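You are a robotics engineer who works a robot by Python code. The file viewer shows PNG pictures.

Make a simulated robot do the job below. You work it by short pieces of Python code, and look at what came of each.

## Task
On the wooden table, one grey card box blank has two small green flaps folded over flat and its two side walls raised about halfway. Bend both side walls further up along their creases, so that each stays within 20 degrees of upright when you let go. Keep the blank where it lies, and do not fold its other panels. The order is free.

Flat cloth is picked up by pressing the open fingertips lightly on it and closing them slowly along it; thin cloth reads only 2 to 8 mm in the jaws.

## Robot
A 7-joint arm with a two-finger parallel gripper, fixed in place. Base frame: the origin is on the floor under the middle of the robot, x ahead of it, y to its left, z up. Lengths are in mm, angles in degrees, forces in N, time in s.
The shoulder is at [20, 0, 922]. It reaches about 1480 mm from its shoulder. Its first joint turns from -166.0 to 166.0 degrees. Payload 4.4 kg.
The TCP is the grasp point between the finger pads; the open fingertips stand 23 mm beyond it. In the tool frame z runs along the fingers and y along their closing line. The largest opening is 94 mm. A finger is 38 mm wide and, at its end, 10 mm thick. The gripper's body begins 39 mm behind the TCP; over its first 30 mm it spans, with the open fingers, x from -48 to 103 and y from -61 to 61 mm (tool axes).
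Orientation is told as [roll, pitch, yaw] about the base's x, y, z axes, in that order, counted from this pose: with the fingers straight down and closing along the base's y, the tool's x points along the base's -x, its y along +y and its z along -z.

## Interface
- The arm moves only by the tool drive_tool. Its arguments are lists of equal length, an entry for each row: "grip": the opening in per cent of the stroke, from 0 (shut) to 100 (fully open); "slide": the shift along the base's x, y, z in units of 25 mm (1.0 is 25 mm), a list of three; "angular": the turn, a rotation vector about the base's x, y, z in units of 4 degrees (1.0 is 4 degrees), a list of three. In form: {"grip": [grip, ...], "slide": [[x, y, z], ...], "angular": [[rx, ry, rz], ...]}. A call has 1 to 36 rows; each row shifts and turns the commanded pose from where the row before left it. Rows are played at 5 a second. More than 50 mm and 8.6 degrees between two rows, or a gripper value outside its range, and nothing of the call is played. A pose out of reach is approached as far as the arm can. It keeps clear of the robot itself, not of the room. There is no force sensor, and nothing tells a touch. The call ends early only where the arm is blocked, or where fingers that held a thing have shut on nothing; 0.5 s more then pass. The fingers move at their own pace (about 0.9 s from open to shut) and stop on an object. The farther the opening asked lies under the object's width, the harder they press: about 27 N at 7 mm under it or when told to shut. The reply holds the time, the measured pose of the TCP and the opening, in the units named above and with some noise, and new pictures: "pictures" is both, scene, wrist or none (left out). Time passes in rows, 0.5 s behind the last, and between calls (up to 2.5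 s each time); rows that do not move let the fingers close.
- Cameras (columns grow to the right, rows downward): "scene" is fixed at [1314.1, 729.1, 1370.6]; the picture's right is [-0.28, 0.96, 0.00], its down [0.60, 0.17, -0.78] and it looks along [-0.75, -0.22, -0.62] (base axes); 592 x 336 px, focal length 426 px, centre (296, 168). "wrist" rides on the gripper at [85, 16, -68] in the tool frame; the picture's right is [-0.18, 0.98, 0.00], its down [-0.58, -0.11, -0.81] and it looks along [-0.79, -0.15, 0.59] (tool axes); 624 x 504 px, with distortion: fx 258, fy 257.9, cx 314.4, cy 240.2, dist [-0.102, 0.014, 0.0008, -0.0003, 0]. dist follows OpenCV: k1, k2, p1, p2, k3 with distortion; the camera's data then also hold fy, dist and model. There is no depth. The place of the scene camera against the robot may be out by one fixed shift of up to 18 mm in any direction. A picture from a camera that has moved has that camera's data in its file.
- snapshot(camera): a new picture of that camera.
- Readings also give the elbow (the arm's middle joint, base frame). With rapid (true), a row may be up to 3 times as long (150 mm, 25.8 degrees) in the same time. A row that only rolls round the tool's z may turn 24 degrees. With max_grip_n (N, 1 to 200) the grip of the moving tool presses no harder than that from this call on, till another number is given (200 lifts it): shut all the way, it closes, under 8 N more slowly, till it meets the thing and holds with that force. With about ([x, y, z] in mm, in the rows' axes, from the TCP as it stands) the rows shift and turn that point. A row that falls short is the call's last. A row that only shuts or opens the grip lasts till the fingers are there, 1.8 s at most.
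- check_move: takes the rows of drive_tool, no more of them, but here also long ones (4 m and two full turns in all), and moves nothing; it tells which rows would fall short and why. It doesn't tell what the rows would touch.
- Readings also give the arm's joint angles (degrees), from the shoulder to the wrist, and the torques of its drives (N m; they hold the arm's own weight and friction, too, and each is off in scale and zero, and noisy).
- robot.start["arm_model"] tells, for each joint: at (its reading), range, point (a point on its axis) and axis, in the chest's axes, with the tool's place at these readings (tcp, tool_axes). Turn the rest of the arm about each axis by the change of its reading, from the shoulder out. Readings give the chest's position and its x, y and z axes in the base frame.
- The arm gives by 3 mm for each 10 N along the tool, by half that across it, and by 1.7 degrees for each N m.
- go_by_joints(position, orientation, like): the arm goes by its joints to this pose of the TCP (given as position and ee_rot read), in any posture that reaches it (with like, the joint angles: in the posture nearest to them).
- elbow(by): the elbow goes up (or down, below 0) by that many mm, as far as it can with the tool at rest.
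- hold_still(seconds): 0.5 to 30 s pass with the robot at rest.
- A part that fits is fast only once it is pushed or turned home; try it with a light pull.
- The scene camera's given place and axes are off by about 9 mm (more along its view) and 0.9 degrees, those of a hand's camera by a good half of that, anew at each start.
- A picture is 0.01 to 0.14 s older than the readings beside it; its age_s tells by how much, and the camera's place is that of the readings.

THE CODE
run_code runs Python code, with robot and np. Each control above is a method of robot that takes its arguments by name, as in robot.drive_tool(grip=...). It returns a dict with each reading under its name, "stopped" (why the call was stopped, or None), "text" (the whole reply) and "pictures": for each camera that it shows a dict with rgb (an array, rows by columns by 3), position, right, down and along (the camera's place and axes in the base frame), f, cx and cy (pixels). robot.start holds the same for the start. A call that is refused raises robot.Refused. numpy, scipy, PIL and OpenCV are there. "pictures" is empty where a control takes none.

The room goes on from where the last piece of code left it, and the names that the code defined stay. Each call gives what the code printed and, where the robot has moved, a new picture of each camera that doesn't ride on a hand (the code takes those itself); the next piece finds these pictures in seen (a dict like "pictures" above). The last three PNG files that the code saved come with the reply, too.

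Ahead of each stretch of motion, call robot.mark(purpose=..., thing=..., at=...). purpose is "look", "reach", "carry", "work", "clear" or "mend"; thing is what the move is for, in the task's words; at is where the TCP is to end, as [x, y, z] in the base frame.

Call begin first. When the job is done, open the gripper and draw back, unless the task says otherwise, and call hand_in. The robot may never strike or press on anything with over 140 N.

Request:
begin()

```text
The code runs in /workdir/runs/start0.
time_s: 0.0
position: [189.2, 746.1, 972.6]
ee_rot: [0.0, -0.1, -0.1]
finger_gap: 94.1
joint angles: [-77.2, 22.8, -5.5, 116.2, 0.0, 46.5, 77.2]
joint torques: [4.38, -65.59, -44.32, -28.53, 0.14, -0.36, 0.12]
elbow: [81.2, 270.5, 1542.2]
chest position: [-0.3, 0.5, 923.1]
chest axes: [[1.0, 0.0, 0.0], [0.0, 1.0, 0.0], [0.0, 0.0, 1.0]]
at 0 s; pictures: scene
```

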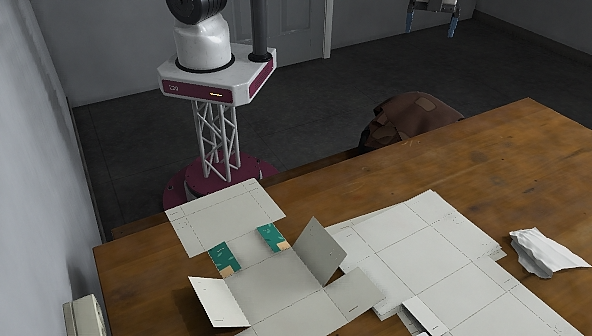

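```python
import numpy as np, cv2, json
from PIL import Image
s=robot.start
for k,v in s.items():
    if k!='pictures': print(k, v)
print({c:{k:(v if k!='rgb' else v.shape) for k,v in p.items()} for c,p in s['pictures'].items()})
sc=robot.snapshot(camera='scene')
wr=robot.snapshot(camera='wrist')
print(wr['text'])
print({c:{k:(v if k!='rgb' else v.shape) for k,v in p.items()} for c,p in wr['pictures'].items()})
S0=sc['pictures']['scene']; W0=wr['pictures']['wrist']
Image.fromarray(S0['rgb']).crop((140,160,440,336)).resize((1500,880),Image.LANCZOS).save('s.png')
Image.fromarray(W0['rgb']).resize((1248,1008),Image.LANCZOS).save('w.png')
```

```text
stopped None
text time_s: 0.0
position: [189.2, 746.1, 972.6]
ee_rot: [0.0, -0.1, -0.1]
finger_gap: 94.1
joint angles: [-77.2, 22.8, -5.5, 116.2, 0.0, 46.5, 77.2]
joint torques: [4.38, -65.59, -44.32, -28.53, 0.14, -0.36, 0.12]
elbow: [81.2, 270.5, 1542.2]
chest position: [-0.3, 0.5, 923.1]
chest axes: [[1.0, 0.0, 0.0], [0.0, 1.0, 0.0], [0.0, 0.0, 1.0]]
time_s 0.0
position [189.2, 746.1, 972.6]
ee_rot [0.0, -0.1, -0.1]
finger_gap 94.1
joint angles [-77.2, 22.8, -5.5, 116.2, 0.0, 46.5, 77.2]
joint torques [4.38, -65.59, -44.32, -28.53, 0.14, -0.36, 0.12]
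elbow [81.2, 270.5, 1542.2]
chest position [-0.3, 0.5, 923.1]
chest axes [[1.0, 0.0, 0.0], [0.0, 1.0, 0.0], [0.0, 0.0, 1.0]]
arm_model {'at': [-77.25, 22.77, -5.47, 116.21, 0.0, 46.49, 77.24], 'range': [[-164.0, 164.0], [-84.0, 118.0], [-26.0, 95.0], [2.0, 147.0], [-164.0, 164.0], [-115.0, 115.0], [-172.0, 172.0]], 'point': [[20.0, 0.0, -221.9], [20.0, 0.0, 0.0], [48.9, 127.6, 311.7], [81.4, 271.2, 619.8], [120.8, 445.3, 517.9], [188.7, 745.4, 225.7], [188.7, 745.4, 155.7]], 'axis': [[0.0, 0.0, -1.0], [-0.9753, 0.2207, 0.0], [-0.9753, 0.2207, 0.0], [-0.9753, 0.2207, 0.0], [0.1601, 0.7074, -0.6885], [-0.9753, 0.2208, 0.0], [0.0, 0.0001, -1.0]], 'slides': [False, False, False, False, False, False, False], 'tcp': [188.7, 745.4, 48.7], 'tool_axes': [[-1.0, 0.0, 0.0], [0.0, 1.0, 0.0001], [0.0, 0.0001, -1.0]]}
{'scene': {'position': array([1314.1,  729.1, 1370.6]), 'right': array([-0.2792,  0.9602,  0.    ]), 'down': array([ 0.5953,  0.1731, -0.7846]), 'along': array([-0.7534, -0.2191, -0.62  ]), 'f': 426.5, 'cx': 296.0, 'cy': 168.0, 'age_s': 0.129, 'rgb': (336, 592, 3)}, 'wrist': {'position': array([ 102.3,  762.3, 1040.5]), 'right': array([ 0.1849,  0.9828, -0.    ]), 'down': array([ 0.582 , -0.1094,  0.8058]), 'along': array([ 0.7918, -0.149 , -0.5922]), 'f': 258.0, 'cx': 314.4, 'cy': 240.2, 'fy': 257.9, 'dist': array([-0.102 ,  0.014 ,  0.0008, -0.0003,  0.    ]), 'model': 'radial', 'age_s': 0.041, 'rgb': (504, 624, 3)}}
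taken
{'wrist': {'position': array([ 102.3,  762.3, 1040.5]), 'right': array([ 1.849e-01,  9.828e-01, -1.000e-04]), 'down': array([ 0.582 , -0.1094,  0.8058]), 'along': array([ 0.7918, -0.149 , -0.5922]), 'f': 258.0, 'cx': 314.4, 'cy': 240.2, 'fy': 257.9, 'dist': array([-0.102 ,  0.014 ,  0.0008, -0.0003,  0.    ]), 'model': 'radial', 'age_s': 0.026, 'rgb': (504, 624, 3)}}
at 4 s; pictures: s.png, w.png
```

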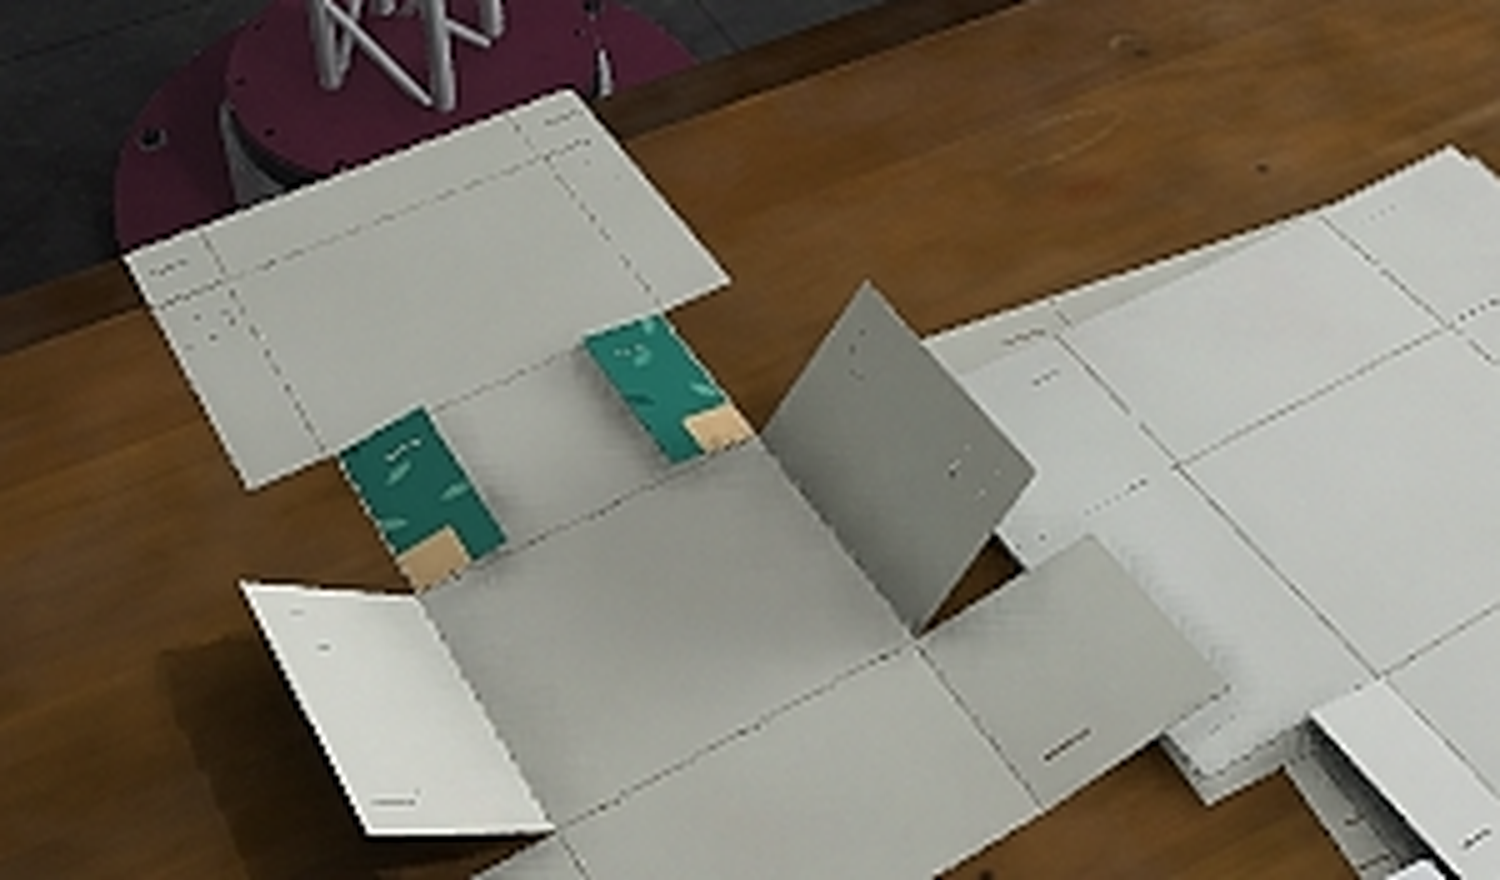

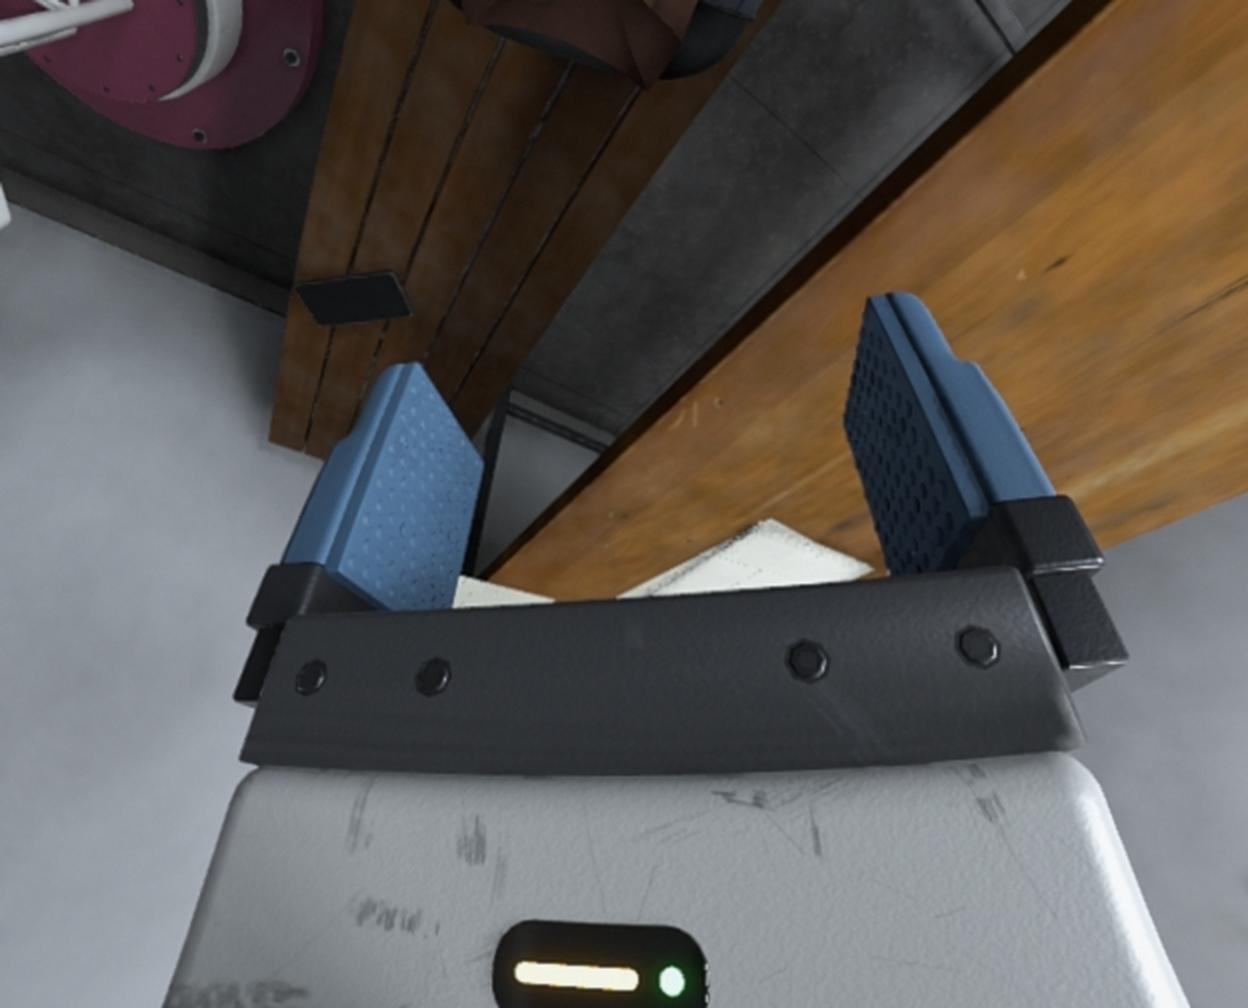

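```python
def ray(P,u,v):
    if 'dist' in P:
        K=np.array([[P['f'],0,P['cx']],[0,P['fy'],P['cy']],[0,0,1]])
        x,y=cv2.undistortPointsIter(np.array([[[u,v]]],float),K,np.array(P['dist']),None,None,(3,100,1e-9))[0,0]
    else:
        x,y=(u-P['cx'])/P['f'],(v-P['cy'])/P['f']
    d=P['along']+x*P['right']+y*P['down']
    return np.array(P['position'],float),d/np.linalg.norm(d)
def onz(P,u,v,z):
    o,d=ray(P,u,v); return o+d*(z-o[2])/d[2]
def proj(P,X):
    X=np.atleast_2d(np.array(X,float))-P['position']
    c=np.stack([X@P['right'],X@P['down'],X@P['along']],1)
    if 'dist' in P:
        K=np.array([[P['f'],0,P['cx']],[0,P['fy'],P['cy']],[0,0,1]])
        return cv2.projectPoints(c,np.zeros(3),np.zeros(3),K,np.array(P['dist']))[0][:,0]
    return np.stack([P['cx']+P['f']*c[:,0]/c[:,2],P['cy']+P['f']*c[:,1]/c[:,2]],1)
def tri(obs):
    A=np.zeros((3,3));b=np.zeros(3);rs=[ray(*o) for o in obs]
    for o,d in rs:
        M=np.eye(3)-np.outer(d,d);A+=M;b+=M@o
    X=np.linalg.solve(A,b)
    return X,[round(float(np.linalg.norm(np.cross(X-o,d))),1) for o,d in rs]
np.set_printoptions(precision=1,suppress=True)
def sp(x,y): return (140+x/5-0.5,160+y/5-0.5)
print(tri([(S0,*sp(1452,146)),(W0,770/2,520/2)]))
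print(tri([(S0,*sp(1141,52)),(W0,718/2,402/2)]))
print(tri([(S0,*sp(1262,168)),(W0,718/2,402/2)]))
Image.fromarray(S0['rgb']).resize((1776,1008),Image.LANCZOS).save('s.png')
Image.fromarray(W0['rgb']).crop((200,0,624,320)).resize((1696,1280),Image.LANCZOS).rotate(180).save('w.png')
```

```text
(array([564.5, 817.2, 764. ]), [4.4, 4.4])
(array([455. , 724.4, 701.2]), [56.4, 56.4])
(array([486.6, 759.5, 666.1]), [23.0, 23.0])
at 4 s; pictures: s.png, w.png
```

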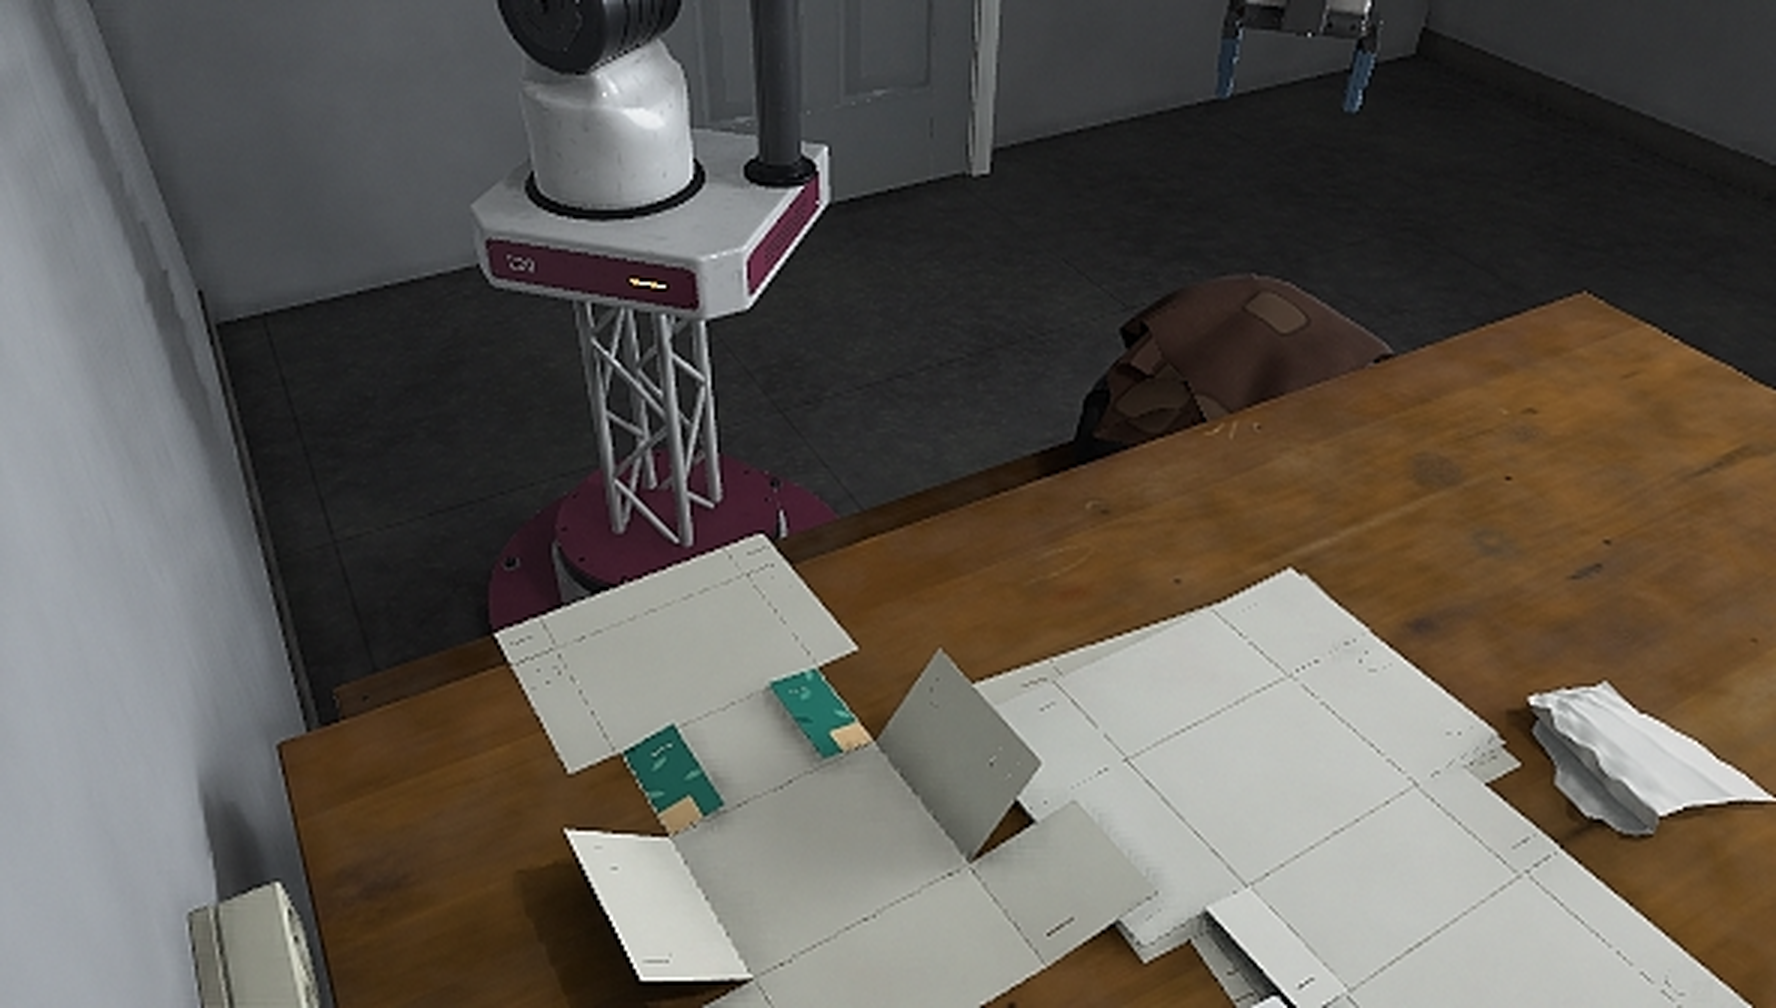

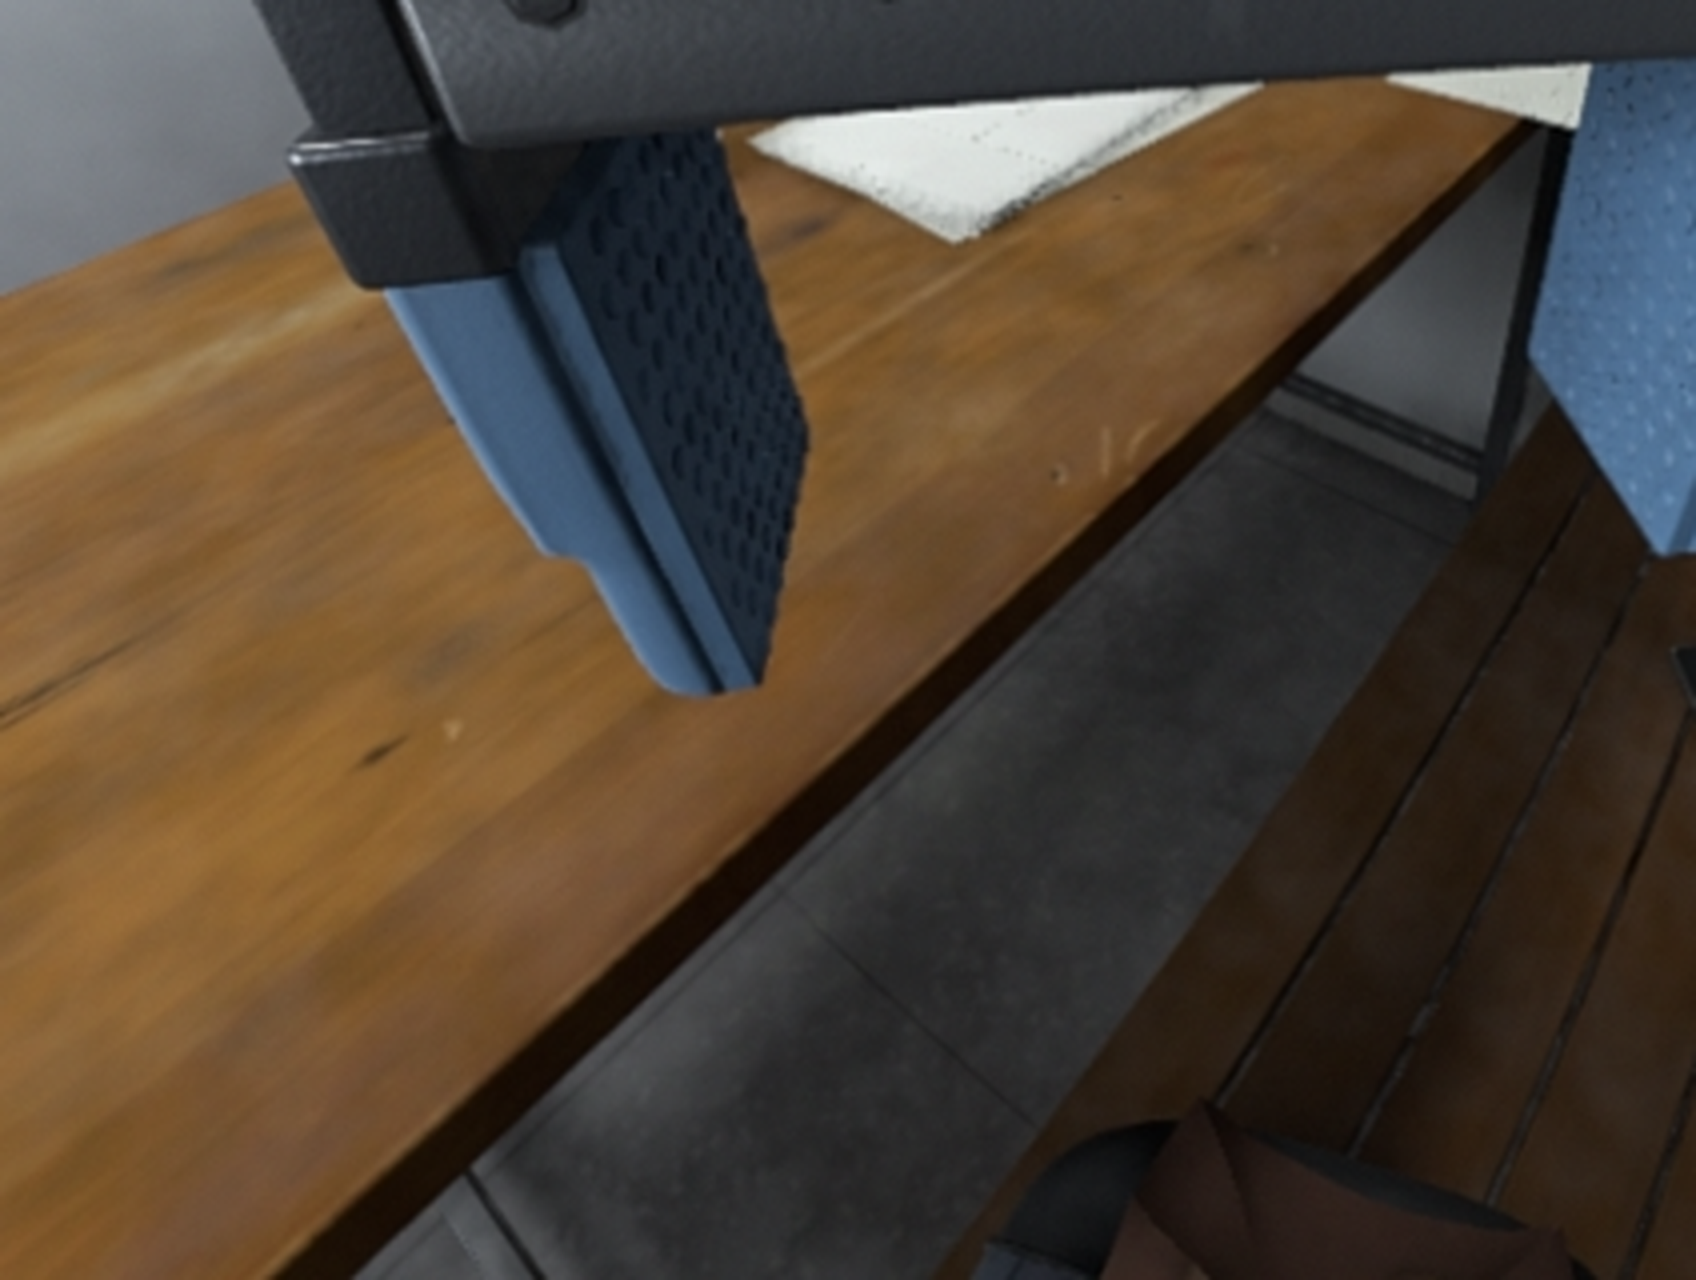

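```python
def s3(x,y): return (x/3-0.5+0.17,y/3-0.5+0.17)
def wq(x,y): return (200+(1696-x)/4-0.5,(1280-y)/4-0.5)
for a,b in [((1256,427),(1058,474)),((1530,411),(380,752)),((1504,414),(452,729)),((1178,581),(1117,198)),((1100,511),(1247,246)),((1420,625),(803,230)),((1291,568),(958,243))]:
    print(tri([(S0,*s3(*a)),(W0,*wq(*b))]))
pts={'A(-y,near robot)':(418,595),'B(+y,near)':(760,436),'C(+y,far)':(916,640),'D(-y,far)':(556,830),
'lid1':(124,257),'lid2':(571,89),'lid3':(731,281),'lid4':(249,490),'flap1':(1090,535),'flap2':(1232,688),'f3':(1043,808)}
for z in (745,760):
    print(z)
    for k,v in pts.items(): print(k,onz(S0,*sp(*v),z))
print(proj(S0,[[189,746-52,950],[189,746+52,950]])*3)
```

```text
(array([388.6, 777.6, 761.8]), [0.2, 0.2])
(array([301.9, 996.5, 761.5]), [2.4, 2.4])
(array([309. , 976.3, 759.6]), [1.9, 1.9])
(array([598.1, 736. , 759.6]), [0.5, 0.5])
(array([535.8, 672.9, 760.7]), [2.4, 2.4])
(array([596.9, 902.4, 759.4]), [0.9, 0.9])
(array([563. , 816.6, 761.8]), [3.3, 3.3])
745
A(-y,near robot) [895.1 472.  745. ]
B(+y,near) [790.1 567.7 745. ]
C(+y,far) [864.1 646.8 745. ]
D(-y,far) [967.6 552.3 745. ]
lid1 [770.5 283.2 745. ]
lid2 [614.2 424.2 745. ]
lid3 [713. 532. 745.]
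lid4 [868.7 391.8 745. ]
flap1 [801.7 697.3 745. ]
flap2 [853.  755.1 745. ]
f3 [916.  701.6 745. ]
760
A(-y,near robot) [905.1 478.1 760. ]
B(+y,near) [802.6 571.6 760. ]
C(+y,far) [874.9 648.8 760. ]
D(-y,far) [975.9 556.5 760. ]
lid1 [783.5 293.9 760. ]
lid2 [631.  431.5 760. ]
lid3 [727.4 536.8 760. ]
lid4 [879.4 399.9 760. ]
flap1 [814.  698.1 760. ]
flap2 [864.  754.5 760. ]
f3 [925.5 702.2 760. ]
[[1209.5  107.5]
 [1333.   120.3]]
at 4 s; pictures: none, as the robot has not moved
```

```python
from scipy.optimize import least_squares
from scipy.spatial.transform import Rotation as Ro
ZT=761
def model(p,z=ZT):
    cx,cy,yaw,Wd,L,H,a1,a2=p
    u=np.array([np.cos(np.radians(yaw)),np.sin(np.radians(yaw)),0]); v=np.array([-u[1],u[0],0]); k=np.array([0,0,1.])
    c=np.array([cx,cy,z])
    A=c-v*Wd/2-u*L/2;B=c+v*Wd/2-u*L/2;C=c+v*Wd/2+u*L/2;D=c-v*Wd/2+u*L/2
    d1=(-v*np.cos(np.radians(a1))+k*np.sin(np.radians(a1)))*H
    d2=(v*np.cos(np.radians(a2))+k*np.sin(np.radians(a2)))*H
    return np.array([A,B,C,D,A+d1,D+d1,B+d2,C+d2])
obs=np.array([sp(*q) for q in [(418,595),(760,436),(916,640),(556,830),(241,581),(367,835),(868,280),(1036,472)]])
r=least_squares(lambda p:(proj(S0,model(p))-obs).ravel(),[890,563,47,139,106,80,45,45])
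print(r.x,r.fun); p0=r.x
print(model(p0))
u0=np.array([np.cos(np.radians(p0[2])),np.sin(np.radians(p0[2])),0]); v0=np.array([-u0[1],u0[0],0]); c0=np.array([p0[0],p0[1],ZT])
def loc(X): X=X-c0; return np.array([X@u0,X@v0,X[2]])
for n,q,z in [('table corner',(278,745),760),('table edge',(330,1005),760),('tc2',(1585,293),760),('wall floor',(222,325),0),('wall floor',(315,725),0),('box',(1205,910),780),('box',(1250,885),780),('stack',(975,682),765),('stack',(1143,962),760),('beige',(280,883),800),('beige',(280,883),900)]:
    X=onz(S0,*s3(*q),z); print(n,X,loc(X))
```

```text
[890.3 564.2  47.5 137.4 105.   73.9  39.   51.8] [ 0.3 -0.1 -0.1  0.3  0.3 -0.2 -0.2 -0.1 -0.2 -0.  -0.1 -0.1 -0.5  0.2
  0.4  0. ]
[[ 905.5  479.   761. ]
 [ 804.1  571.8  761. ]
 [ 875.   649.3  761. ]
 [ 976.4  556.5  761. ]
 [ 947.9  440.3  807.5]
 [1018.8  517.8  807.5]
 [ 770.4  602.6  819. ]
 [ 841.3  680.1  819. ]]
table corner [909.5 215.6 760. ] [-244.2 -249.4   -1. ]
table edge [1051.3  352.9  760. ] [ -47.2 -261.4   -1. ]
tc2 [  63.1 1071.2  760. ] [-184.3  952.5   -1. ]
wall floor [ -545.9 -1271.8     0. ] [-2324.   -179.9  -761. ]
wall floor [ 359.5 -396.7    0. ] [-1067.2  -257.1  -761. ]
box [882.9 778.6 780. ] [153.3 150.2  19. ]
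box [860.3 800.6 780. ] [154.2 181.7  19. ]
stack [740.7 620.5 765. ] [-59.4 148.4   4. ]
stack [909.7 751.7 760. ] [151.5 112.3  -1. ]
beige [1016.2  310.4  800. ] [-102.1 -264.2   39. ]
beige [1068.4  383.8  900. ] [ -12.8 -253.2  139. ]
at 4 s; pictures: none, as the robot has not moved
```

```python
K=np.array([0,0,1.])
R00=np.array([[-1,0,0],[0,1,0],[0,0,-1.]])
def Rof(e): return Ro.from_euler('xyz',e,degrees=True).as_matrix()@R00
def eof(R): return Ro.from_matrix(R@R00.T).as_euler('xyz',degrees=True)
cmd={'p':np.array([188.9,745.8,972.3]),'R':R00.copy(),'g':100.}
def toolR(back,xdir):
    z=-back/np.linalg.norm(back); x=xdir-z*(xdir@z); x/=np.linalg.norm(x); return np.stack([x,np.cross(z,x),z],1)
def ease(n):
    w=np.minimum(np.minimum(np.arange(1,n+1),np.arange(n,0,-1)),3.0); return np.cumsum(w)/w.sum()
def seg(p0,R0,g0,p1,R1,g1,n):
    rv=Ro.from_matrix(R1@R0.T).as_rotvec()
    return [(p0+(p1-p0)*t,Ro.from_rotvec(rv*t).as_matrix()@R0,g0+(g1-g0)*t) for t in ease(n)]
def rows(poses):
    p,R=cmd['p'],cmd['R'];o={'grip':[],'slide':[],'angular':[]}
    for q,Q,g in poses:
        o['grip'].append(float(np.clip(g,0,100)));o['slide'].append(((q-p)/25).tolist());o['angular'].append((Ro.from_matrix(Q@R.T).as_rotvec(degrees=True)/4).tolist());p,R=q,Q
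    return o
log=[]
def play(poses,pictures='both',**kw):
    r=robot.drive_tool(**rows(poses),pictures=pictures,**kw)
    cmd['p'],cmd['R'],cmd['g']=poses[-1]
    print('stopped',r['stopped'],'pos',r['position'],'cmd',cmd['p'],'rot',r['ee_rot'],'cmd',eof(cmd['R']),'gap',r['finger_gap'])
    print('q',r['joint angles'],'tau',r['joint torques'],'elbow',r['elbow'])
    log.append(r); return r
def dirw(side,a,v=None):
    v=v0 if v is None else v
    return side*v*np.cos(np.radians(a))+K*np.sin(np.radians(a))
h2=c0+v0*p0[3]/2; h1=c0-v0*p0[3]/2
pre=h2+dirw(1,52)*210; Rpre=toolR(dirw(1,52),-u0)
P1=seg(cmd['p'],cmd['R'],100,pre,Rpre,50,15)
print(pre,eof(Rpre))
chk=P1+[(h2+dirw(1,a)*62,toolR(dirw(1,a),-u0),50) for a in (52,75,100,120,140,90)]+[(h2+K*150,toolR(K,-u0),50),(h1+dirw(-1,70)*150,toolR(dirw(-1,70),-u0),50)]+[(h1+dirw(-1,a)*62,toolR(dirw(-1,a),-u0),50) for a in (55,75,100,120,140,90)]
print(robot.check_move(**rows(chk))['text'])
```

```text
[744.2 697.8 926.5] [-38.    0.   47.5]
every row is in reach
at 7 s; pictures: scene
```

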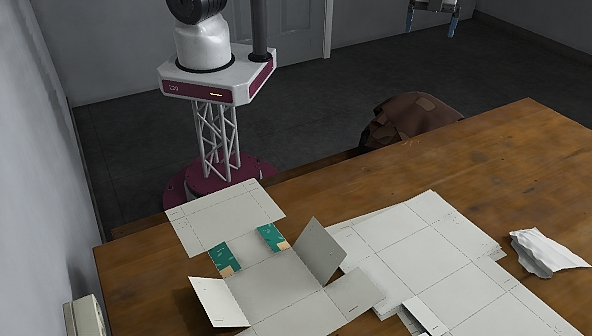

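```python
# average several scene pictures first, as a record of where the blank lies
Sref=dict(S0); Sref['rgb']=np.mean([robot.snapshot(camera='scene')['pictures']['scene']['rgb'] for _ in range(3)]+[S0['rgb']],0).astype(np.uint8)
pre=h2+dirw(1,52)*185
P1=seg(cmd['p'],cmd['R'],100,pre,Rpre,50,15)
robot.mark(purpose='reach',thing='first side wall of the box blank',at=pre.round().tolist())
r=play(P1)
W1=r['pictures']['wrist'];S1=r['pictures']['scene']
def show(r):
    Image.fromarray(r['pictures']['wrist']['rgb']).resize((1872,1512),Image.LANCZOS).save('w.png')
    Image.fromarray(r['pictures']['scene']['rgb']).resize((1776,1008),Image.LANCZOS).save('s.png')
show(r)
```

```text
stopped None pos [758.6, 686.1, 908.4] cmd [755.6 687.4 906.8] rot [-38.2, 0.2, 47.6] cmd [-38.    0.   47.5] gap 48.1
q [-49.1, 42.6, -1.9, 87.8, -44.4, 61.7, 27.0] tau [3.62, -94.87, -56.75, -29.64, -0.88, 0.21, 0.08] elbow [337.2, 370.6, 1394.5]
at 16 s; pictures: scene, w.png, s.png
```

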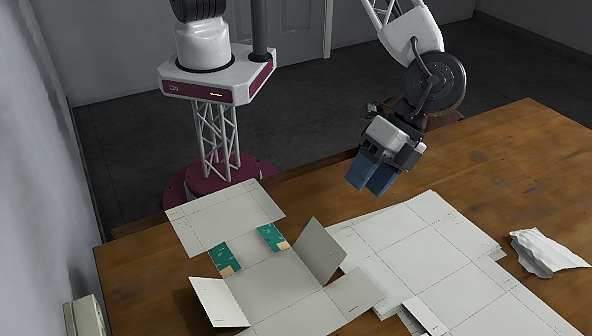

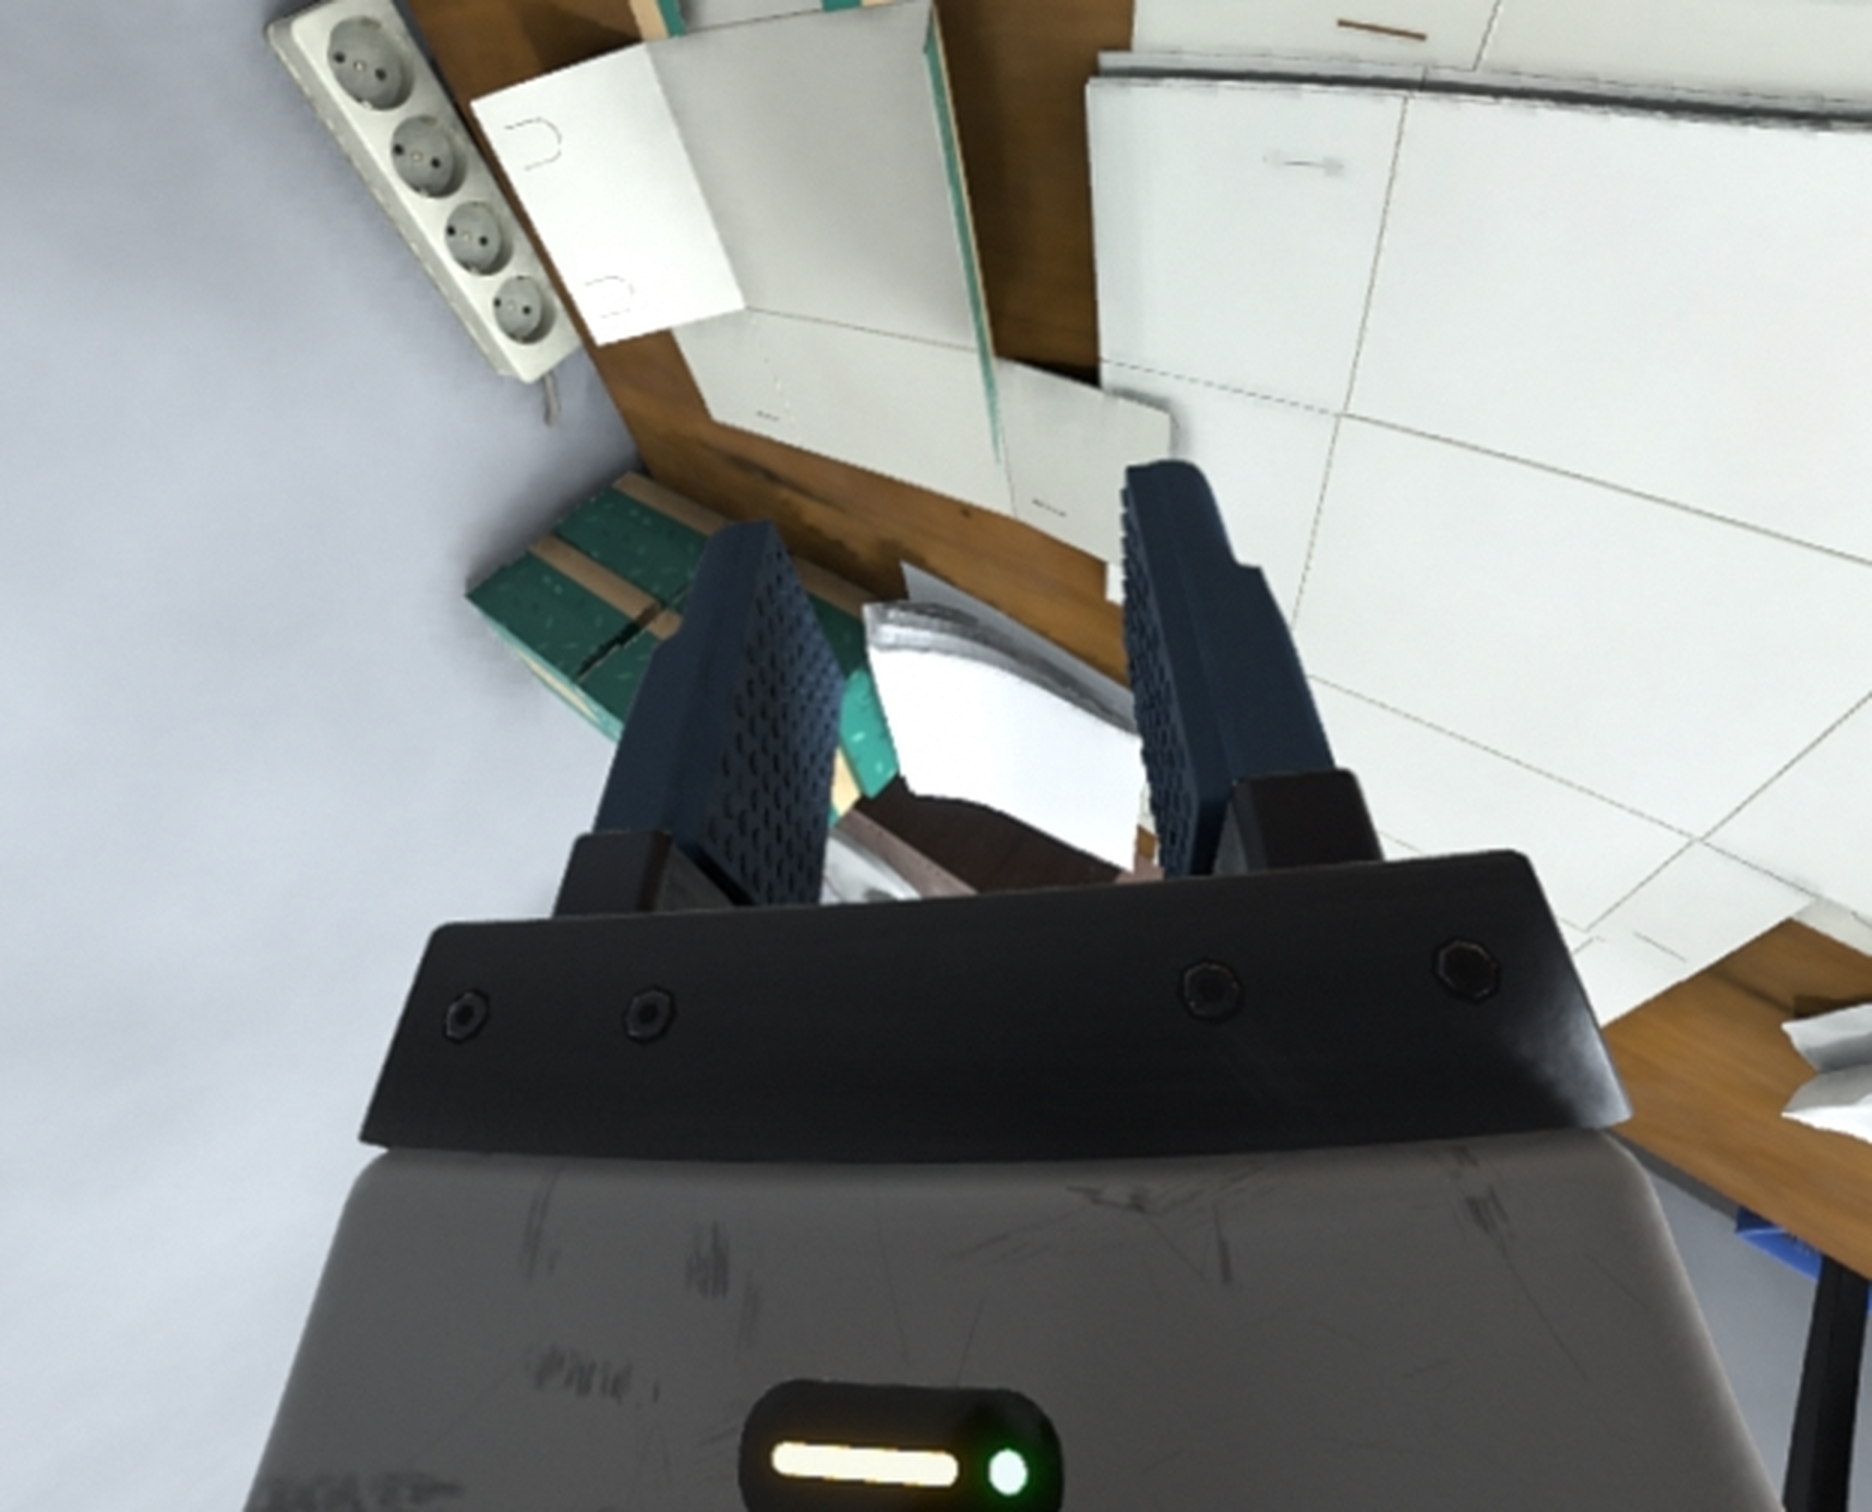

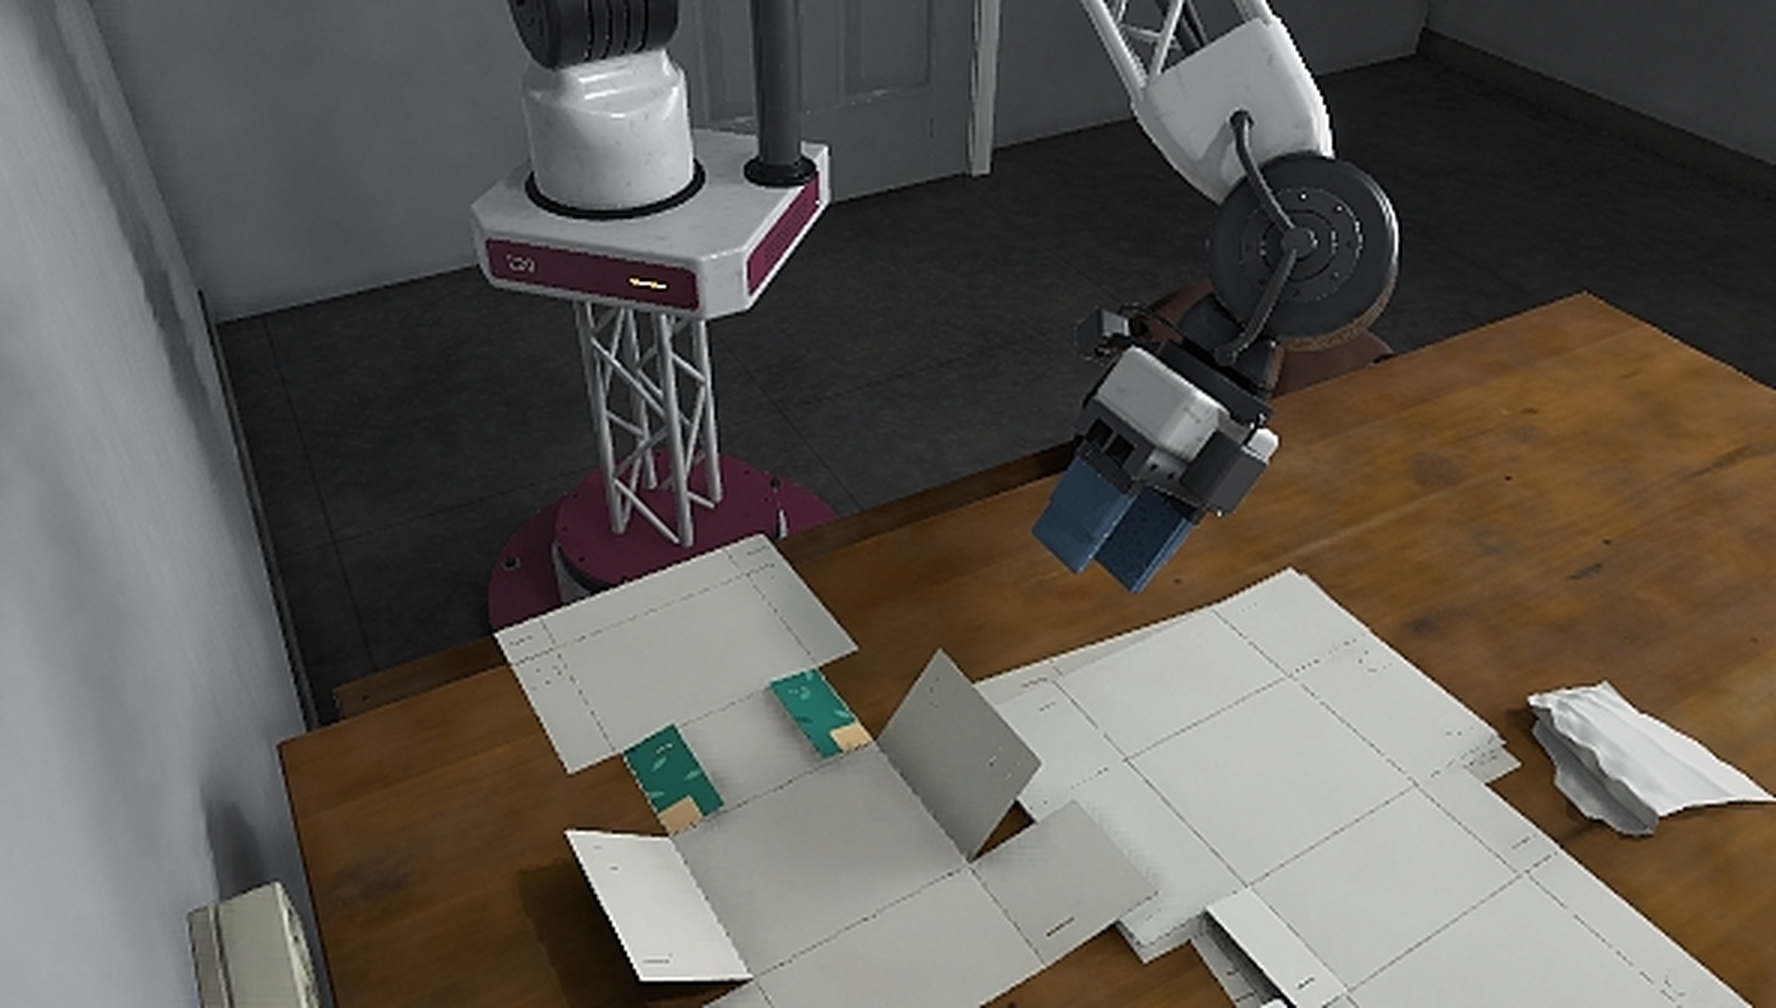

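```python
def snap(cam,n=1):
    Ps=[robot.snapshot(camera=cam)['pictures'][cam] for _ in range(n)]
    P=dict(Ps[-1]); P['rgb']=np.mean([p['rgb'] for p in Ps],0).round().astype(np.uint8); return P
print(W1['position'],W1['along']*100)
W1=snap('wrist',2); S1=snap('scene',2)
print(W1['position'],W1['along']*100)
from PIL import ImageDraw
def crop(P,box,k,name,pts=None,gamma=1.0):
    a=(255*(P['rgb']/255.)**gamma).astype(np.uint8)
    im=Image.fromarray(a).crop(box).resize(((box[2]-box[0])*k,(box[3]-box[1])*k),Image.BICUBIC)
    if pts is not None:
        d=ImageDraw.Draw(im)
        for x,y in pts:
            x=(x-box[0]+.5)*k;y=(y-box[1]+.5)*k; d.ellipse([x-4,y-4,x+4,y+4],outline=(255,0,0))
    im.save(name)
crop(W1,(140,0,420,200),6,'w.png',proj(W1,model(p0)))
crop(S1,(280,110,440,300),7,'s.png',gamma=0.7)
# camera in tool frame from start
Rc0=np.stack([W0['right'],W0['down'],W0['along']],1)
Rtc=R00.T@Rc0; ptc=R00.T@(W0['position']-np.array([188.7,745.4,48.7+922.]))
print(ptc,Rtc*100)
def toolpose(W):
    R=np.stack([W['right'],W['down'],W['along']],1)@Rtc.T
    return W['position']-R@np.array([85,16,-68.]),R
for W in (W0,W1):
    p,R=toolpose(W); print(p,eof(R))
```

```text
[660.1 660.8 950.8] [ 89.   25.7 -37.6]
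[659.7 660.9 950.7] [ 89.1  25.7 -37.5]
[ 86.4  16.9 -69.8] [[-18.5 -58.2 -79.2]
 [ 98.3 -10.9 -14.9]
 [  0.  -80.6  59.2]]
[187.3 746.3 972.5] [-0. -0.  0.]
[757.3 686.7 907. ] [-38.2   0.1  47.5]
at 18 s; pictures: w.png, s.png
```

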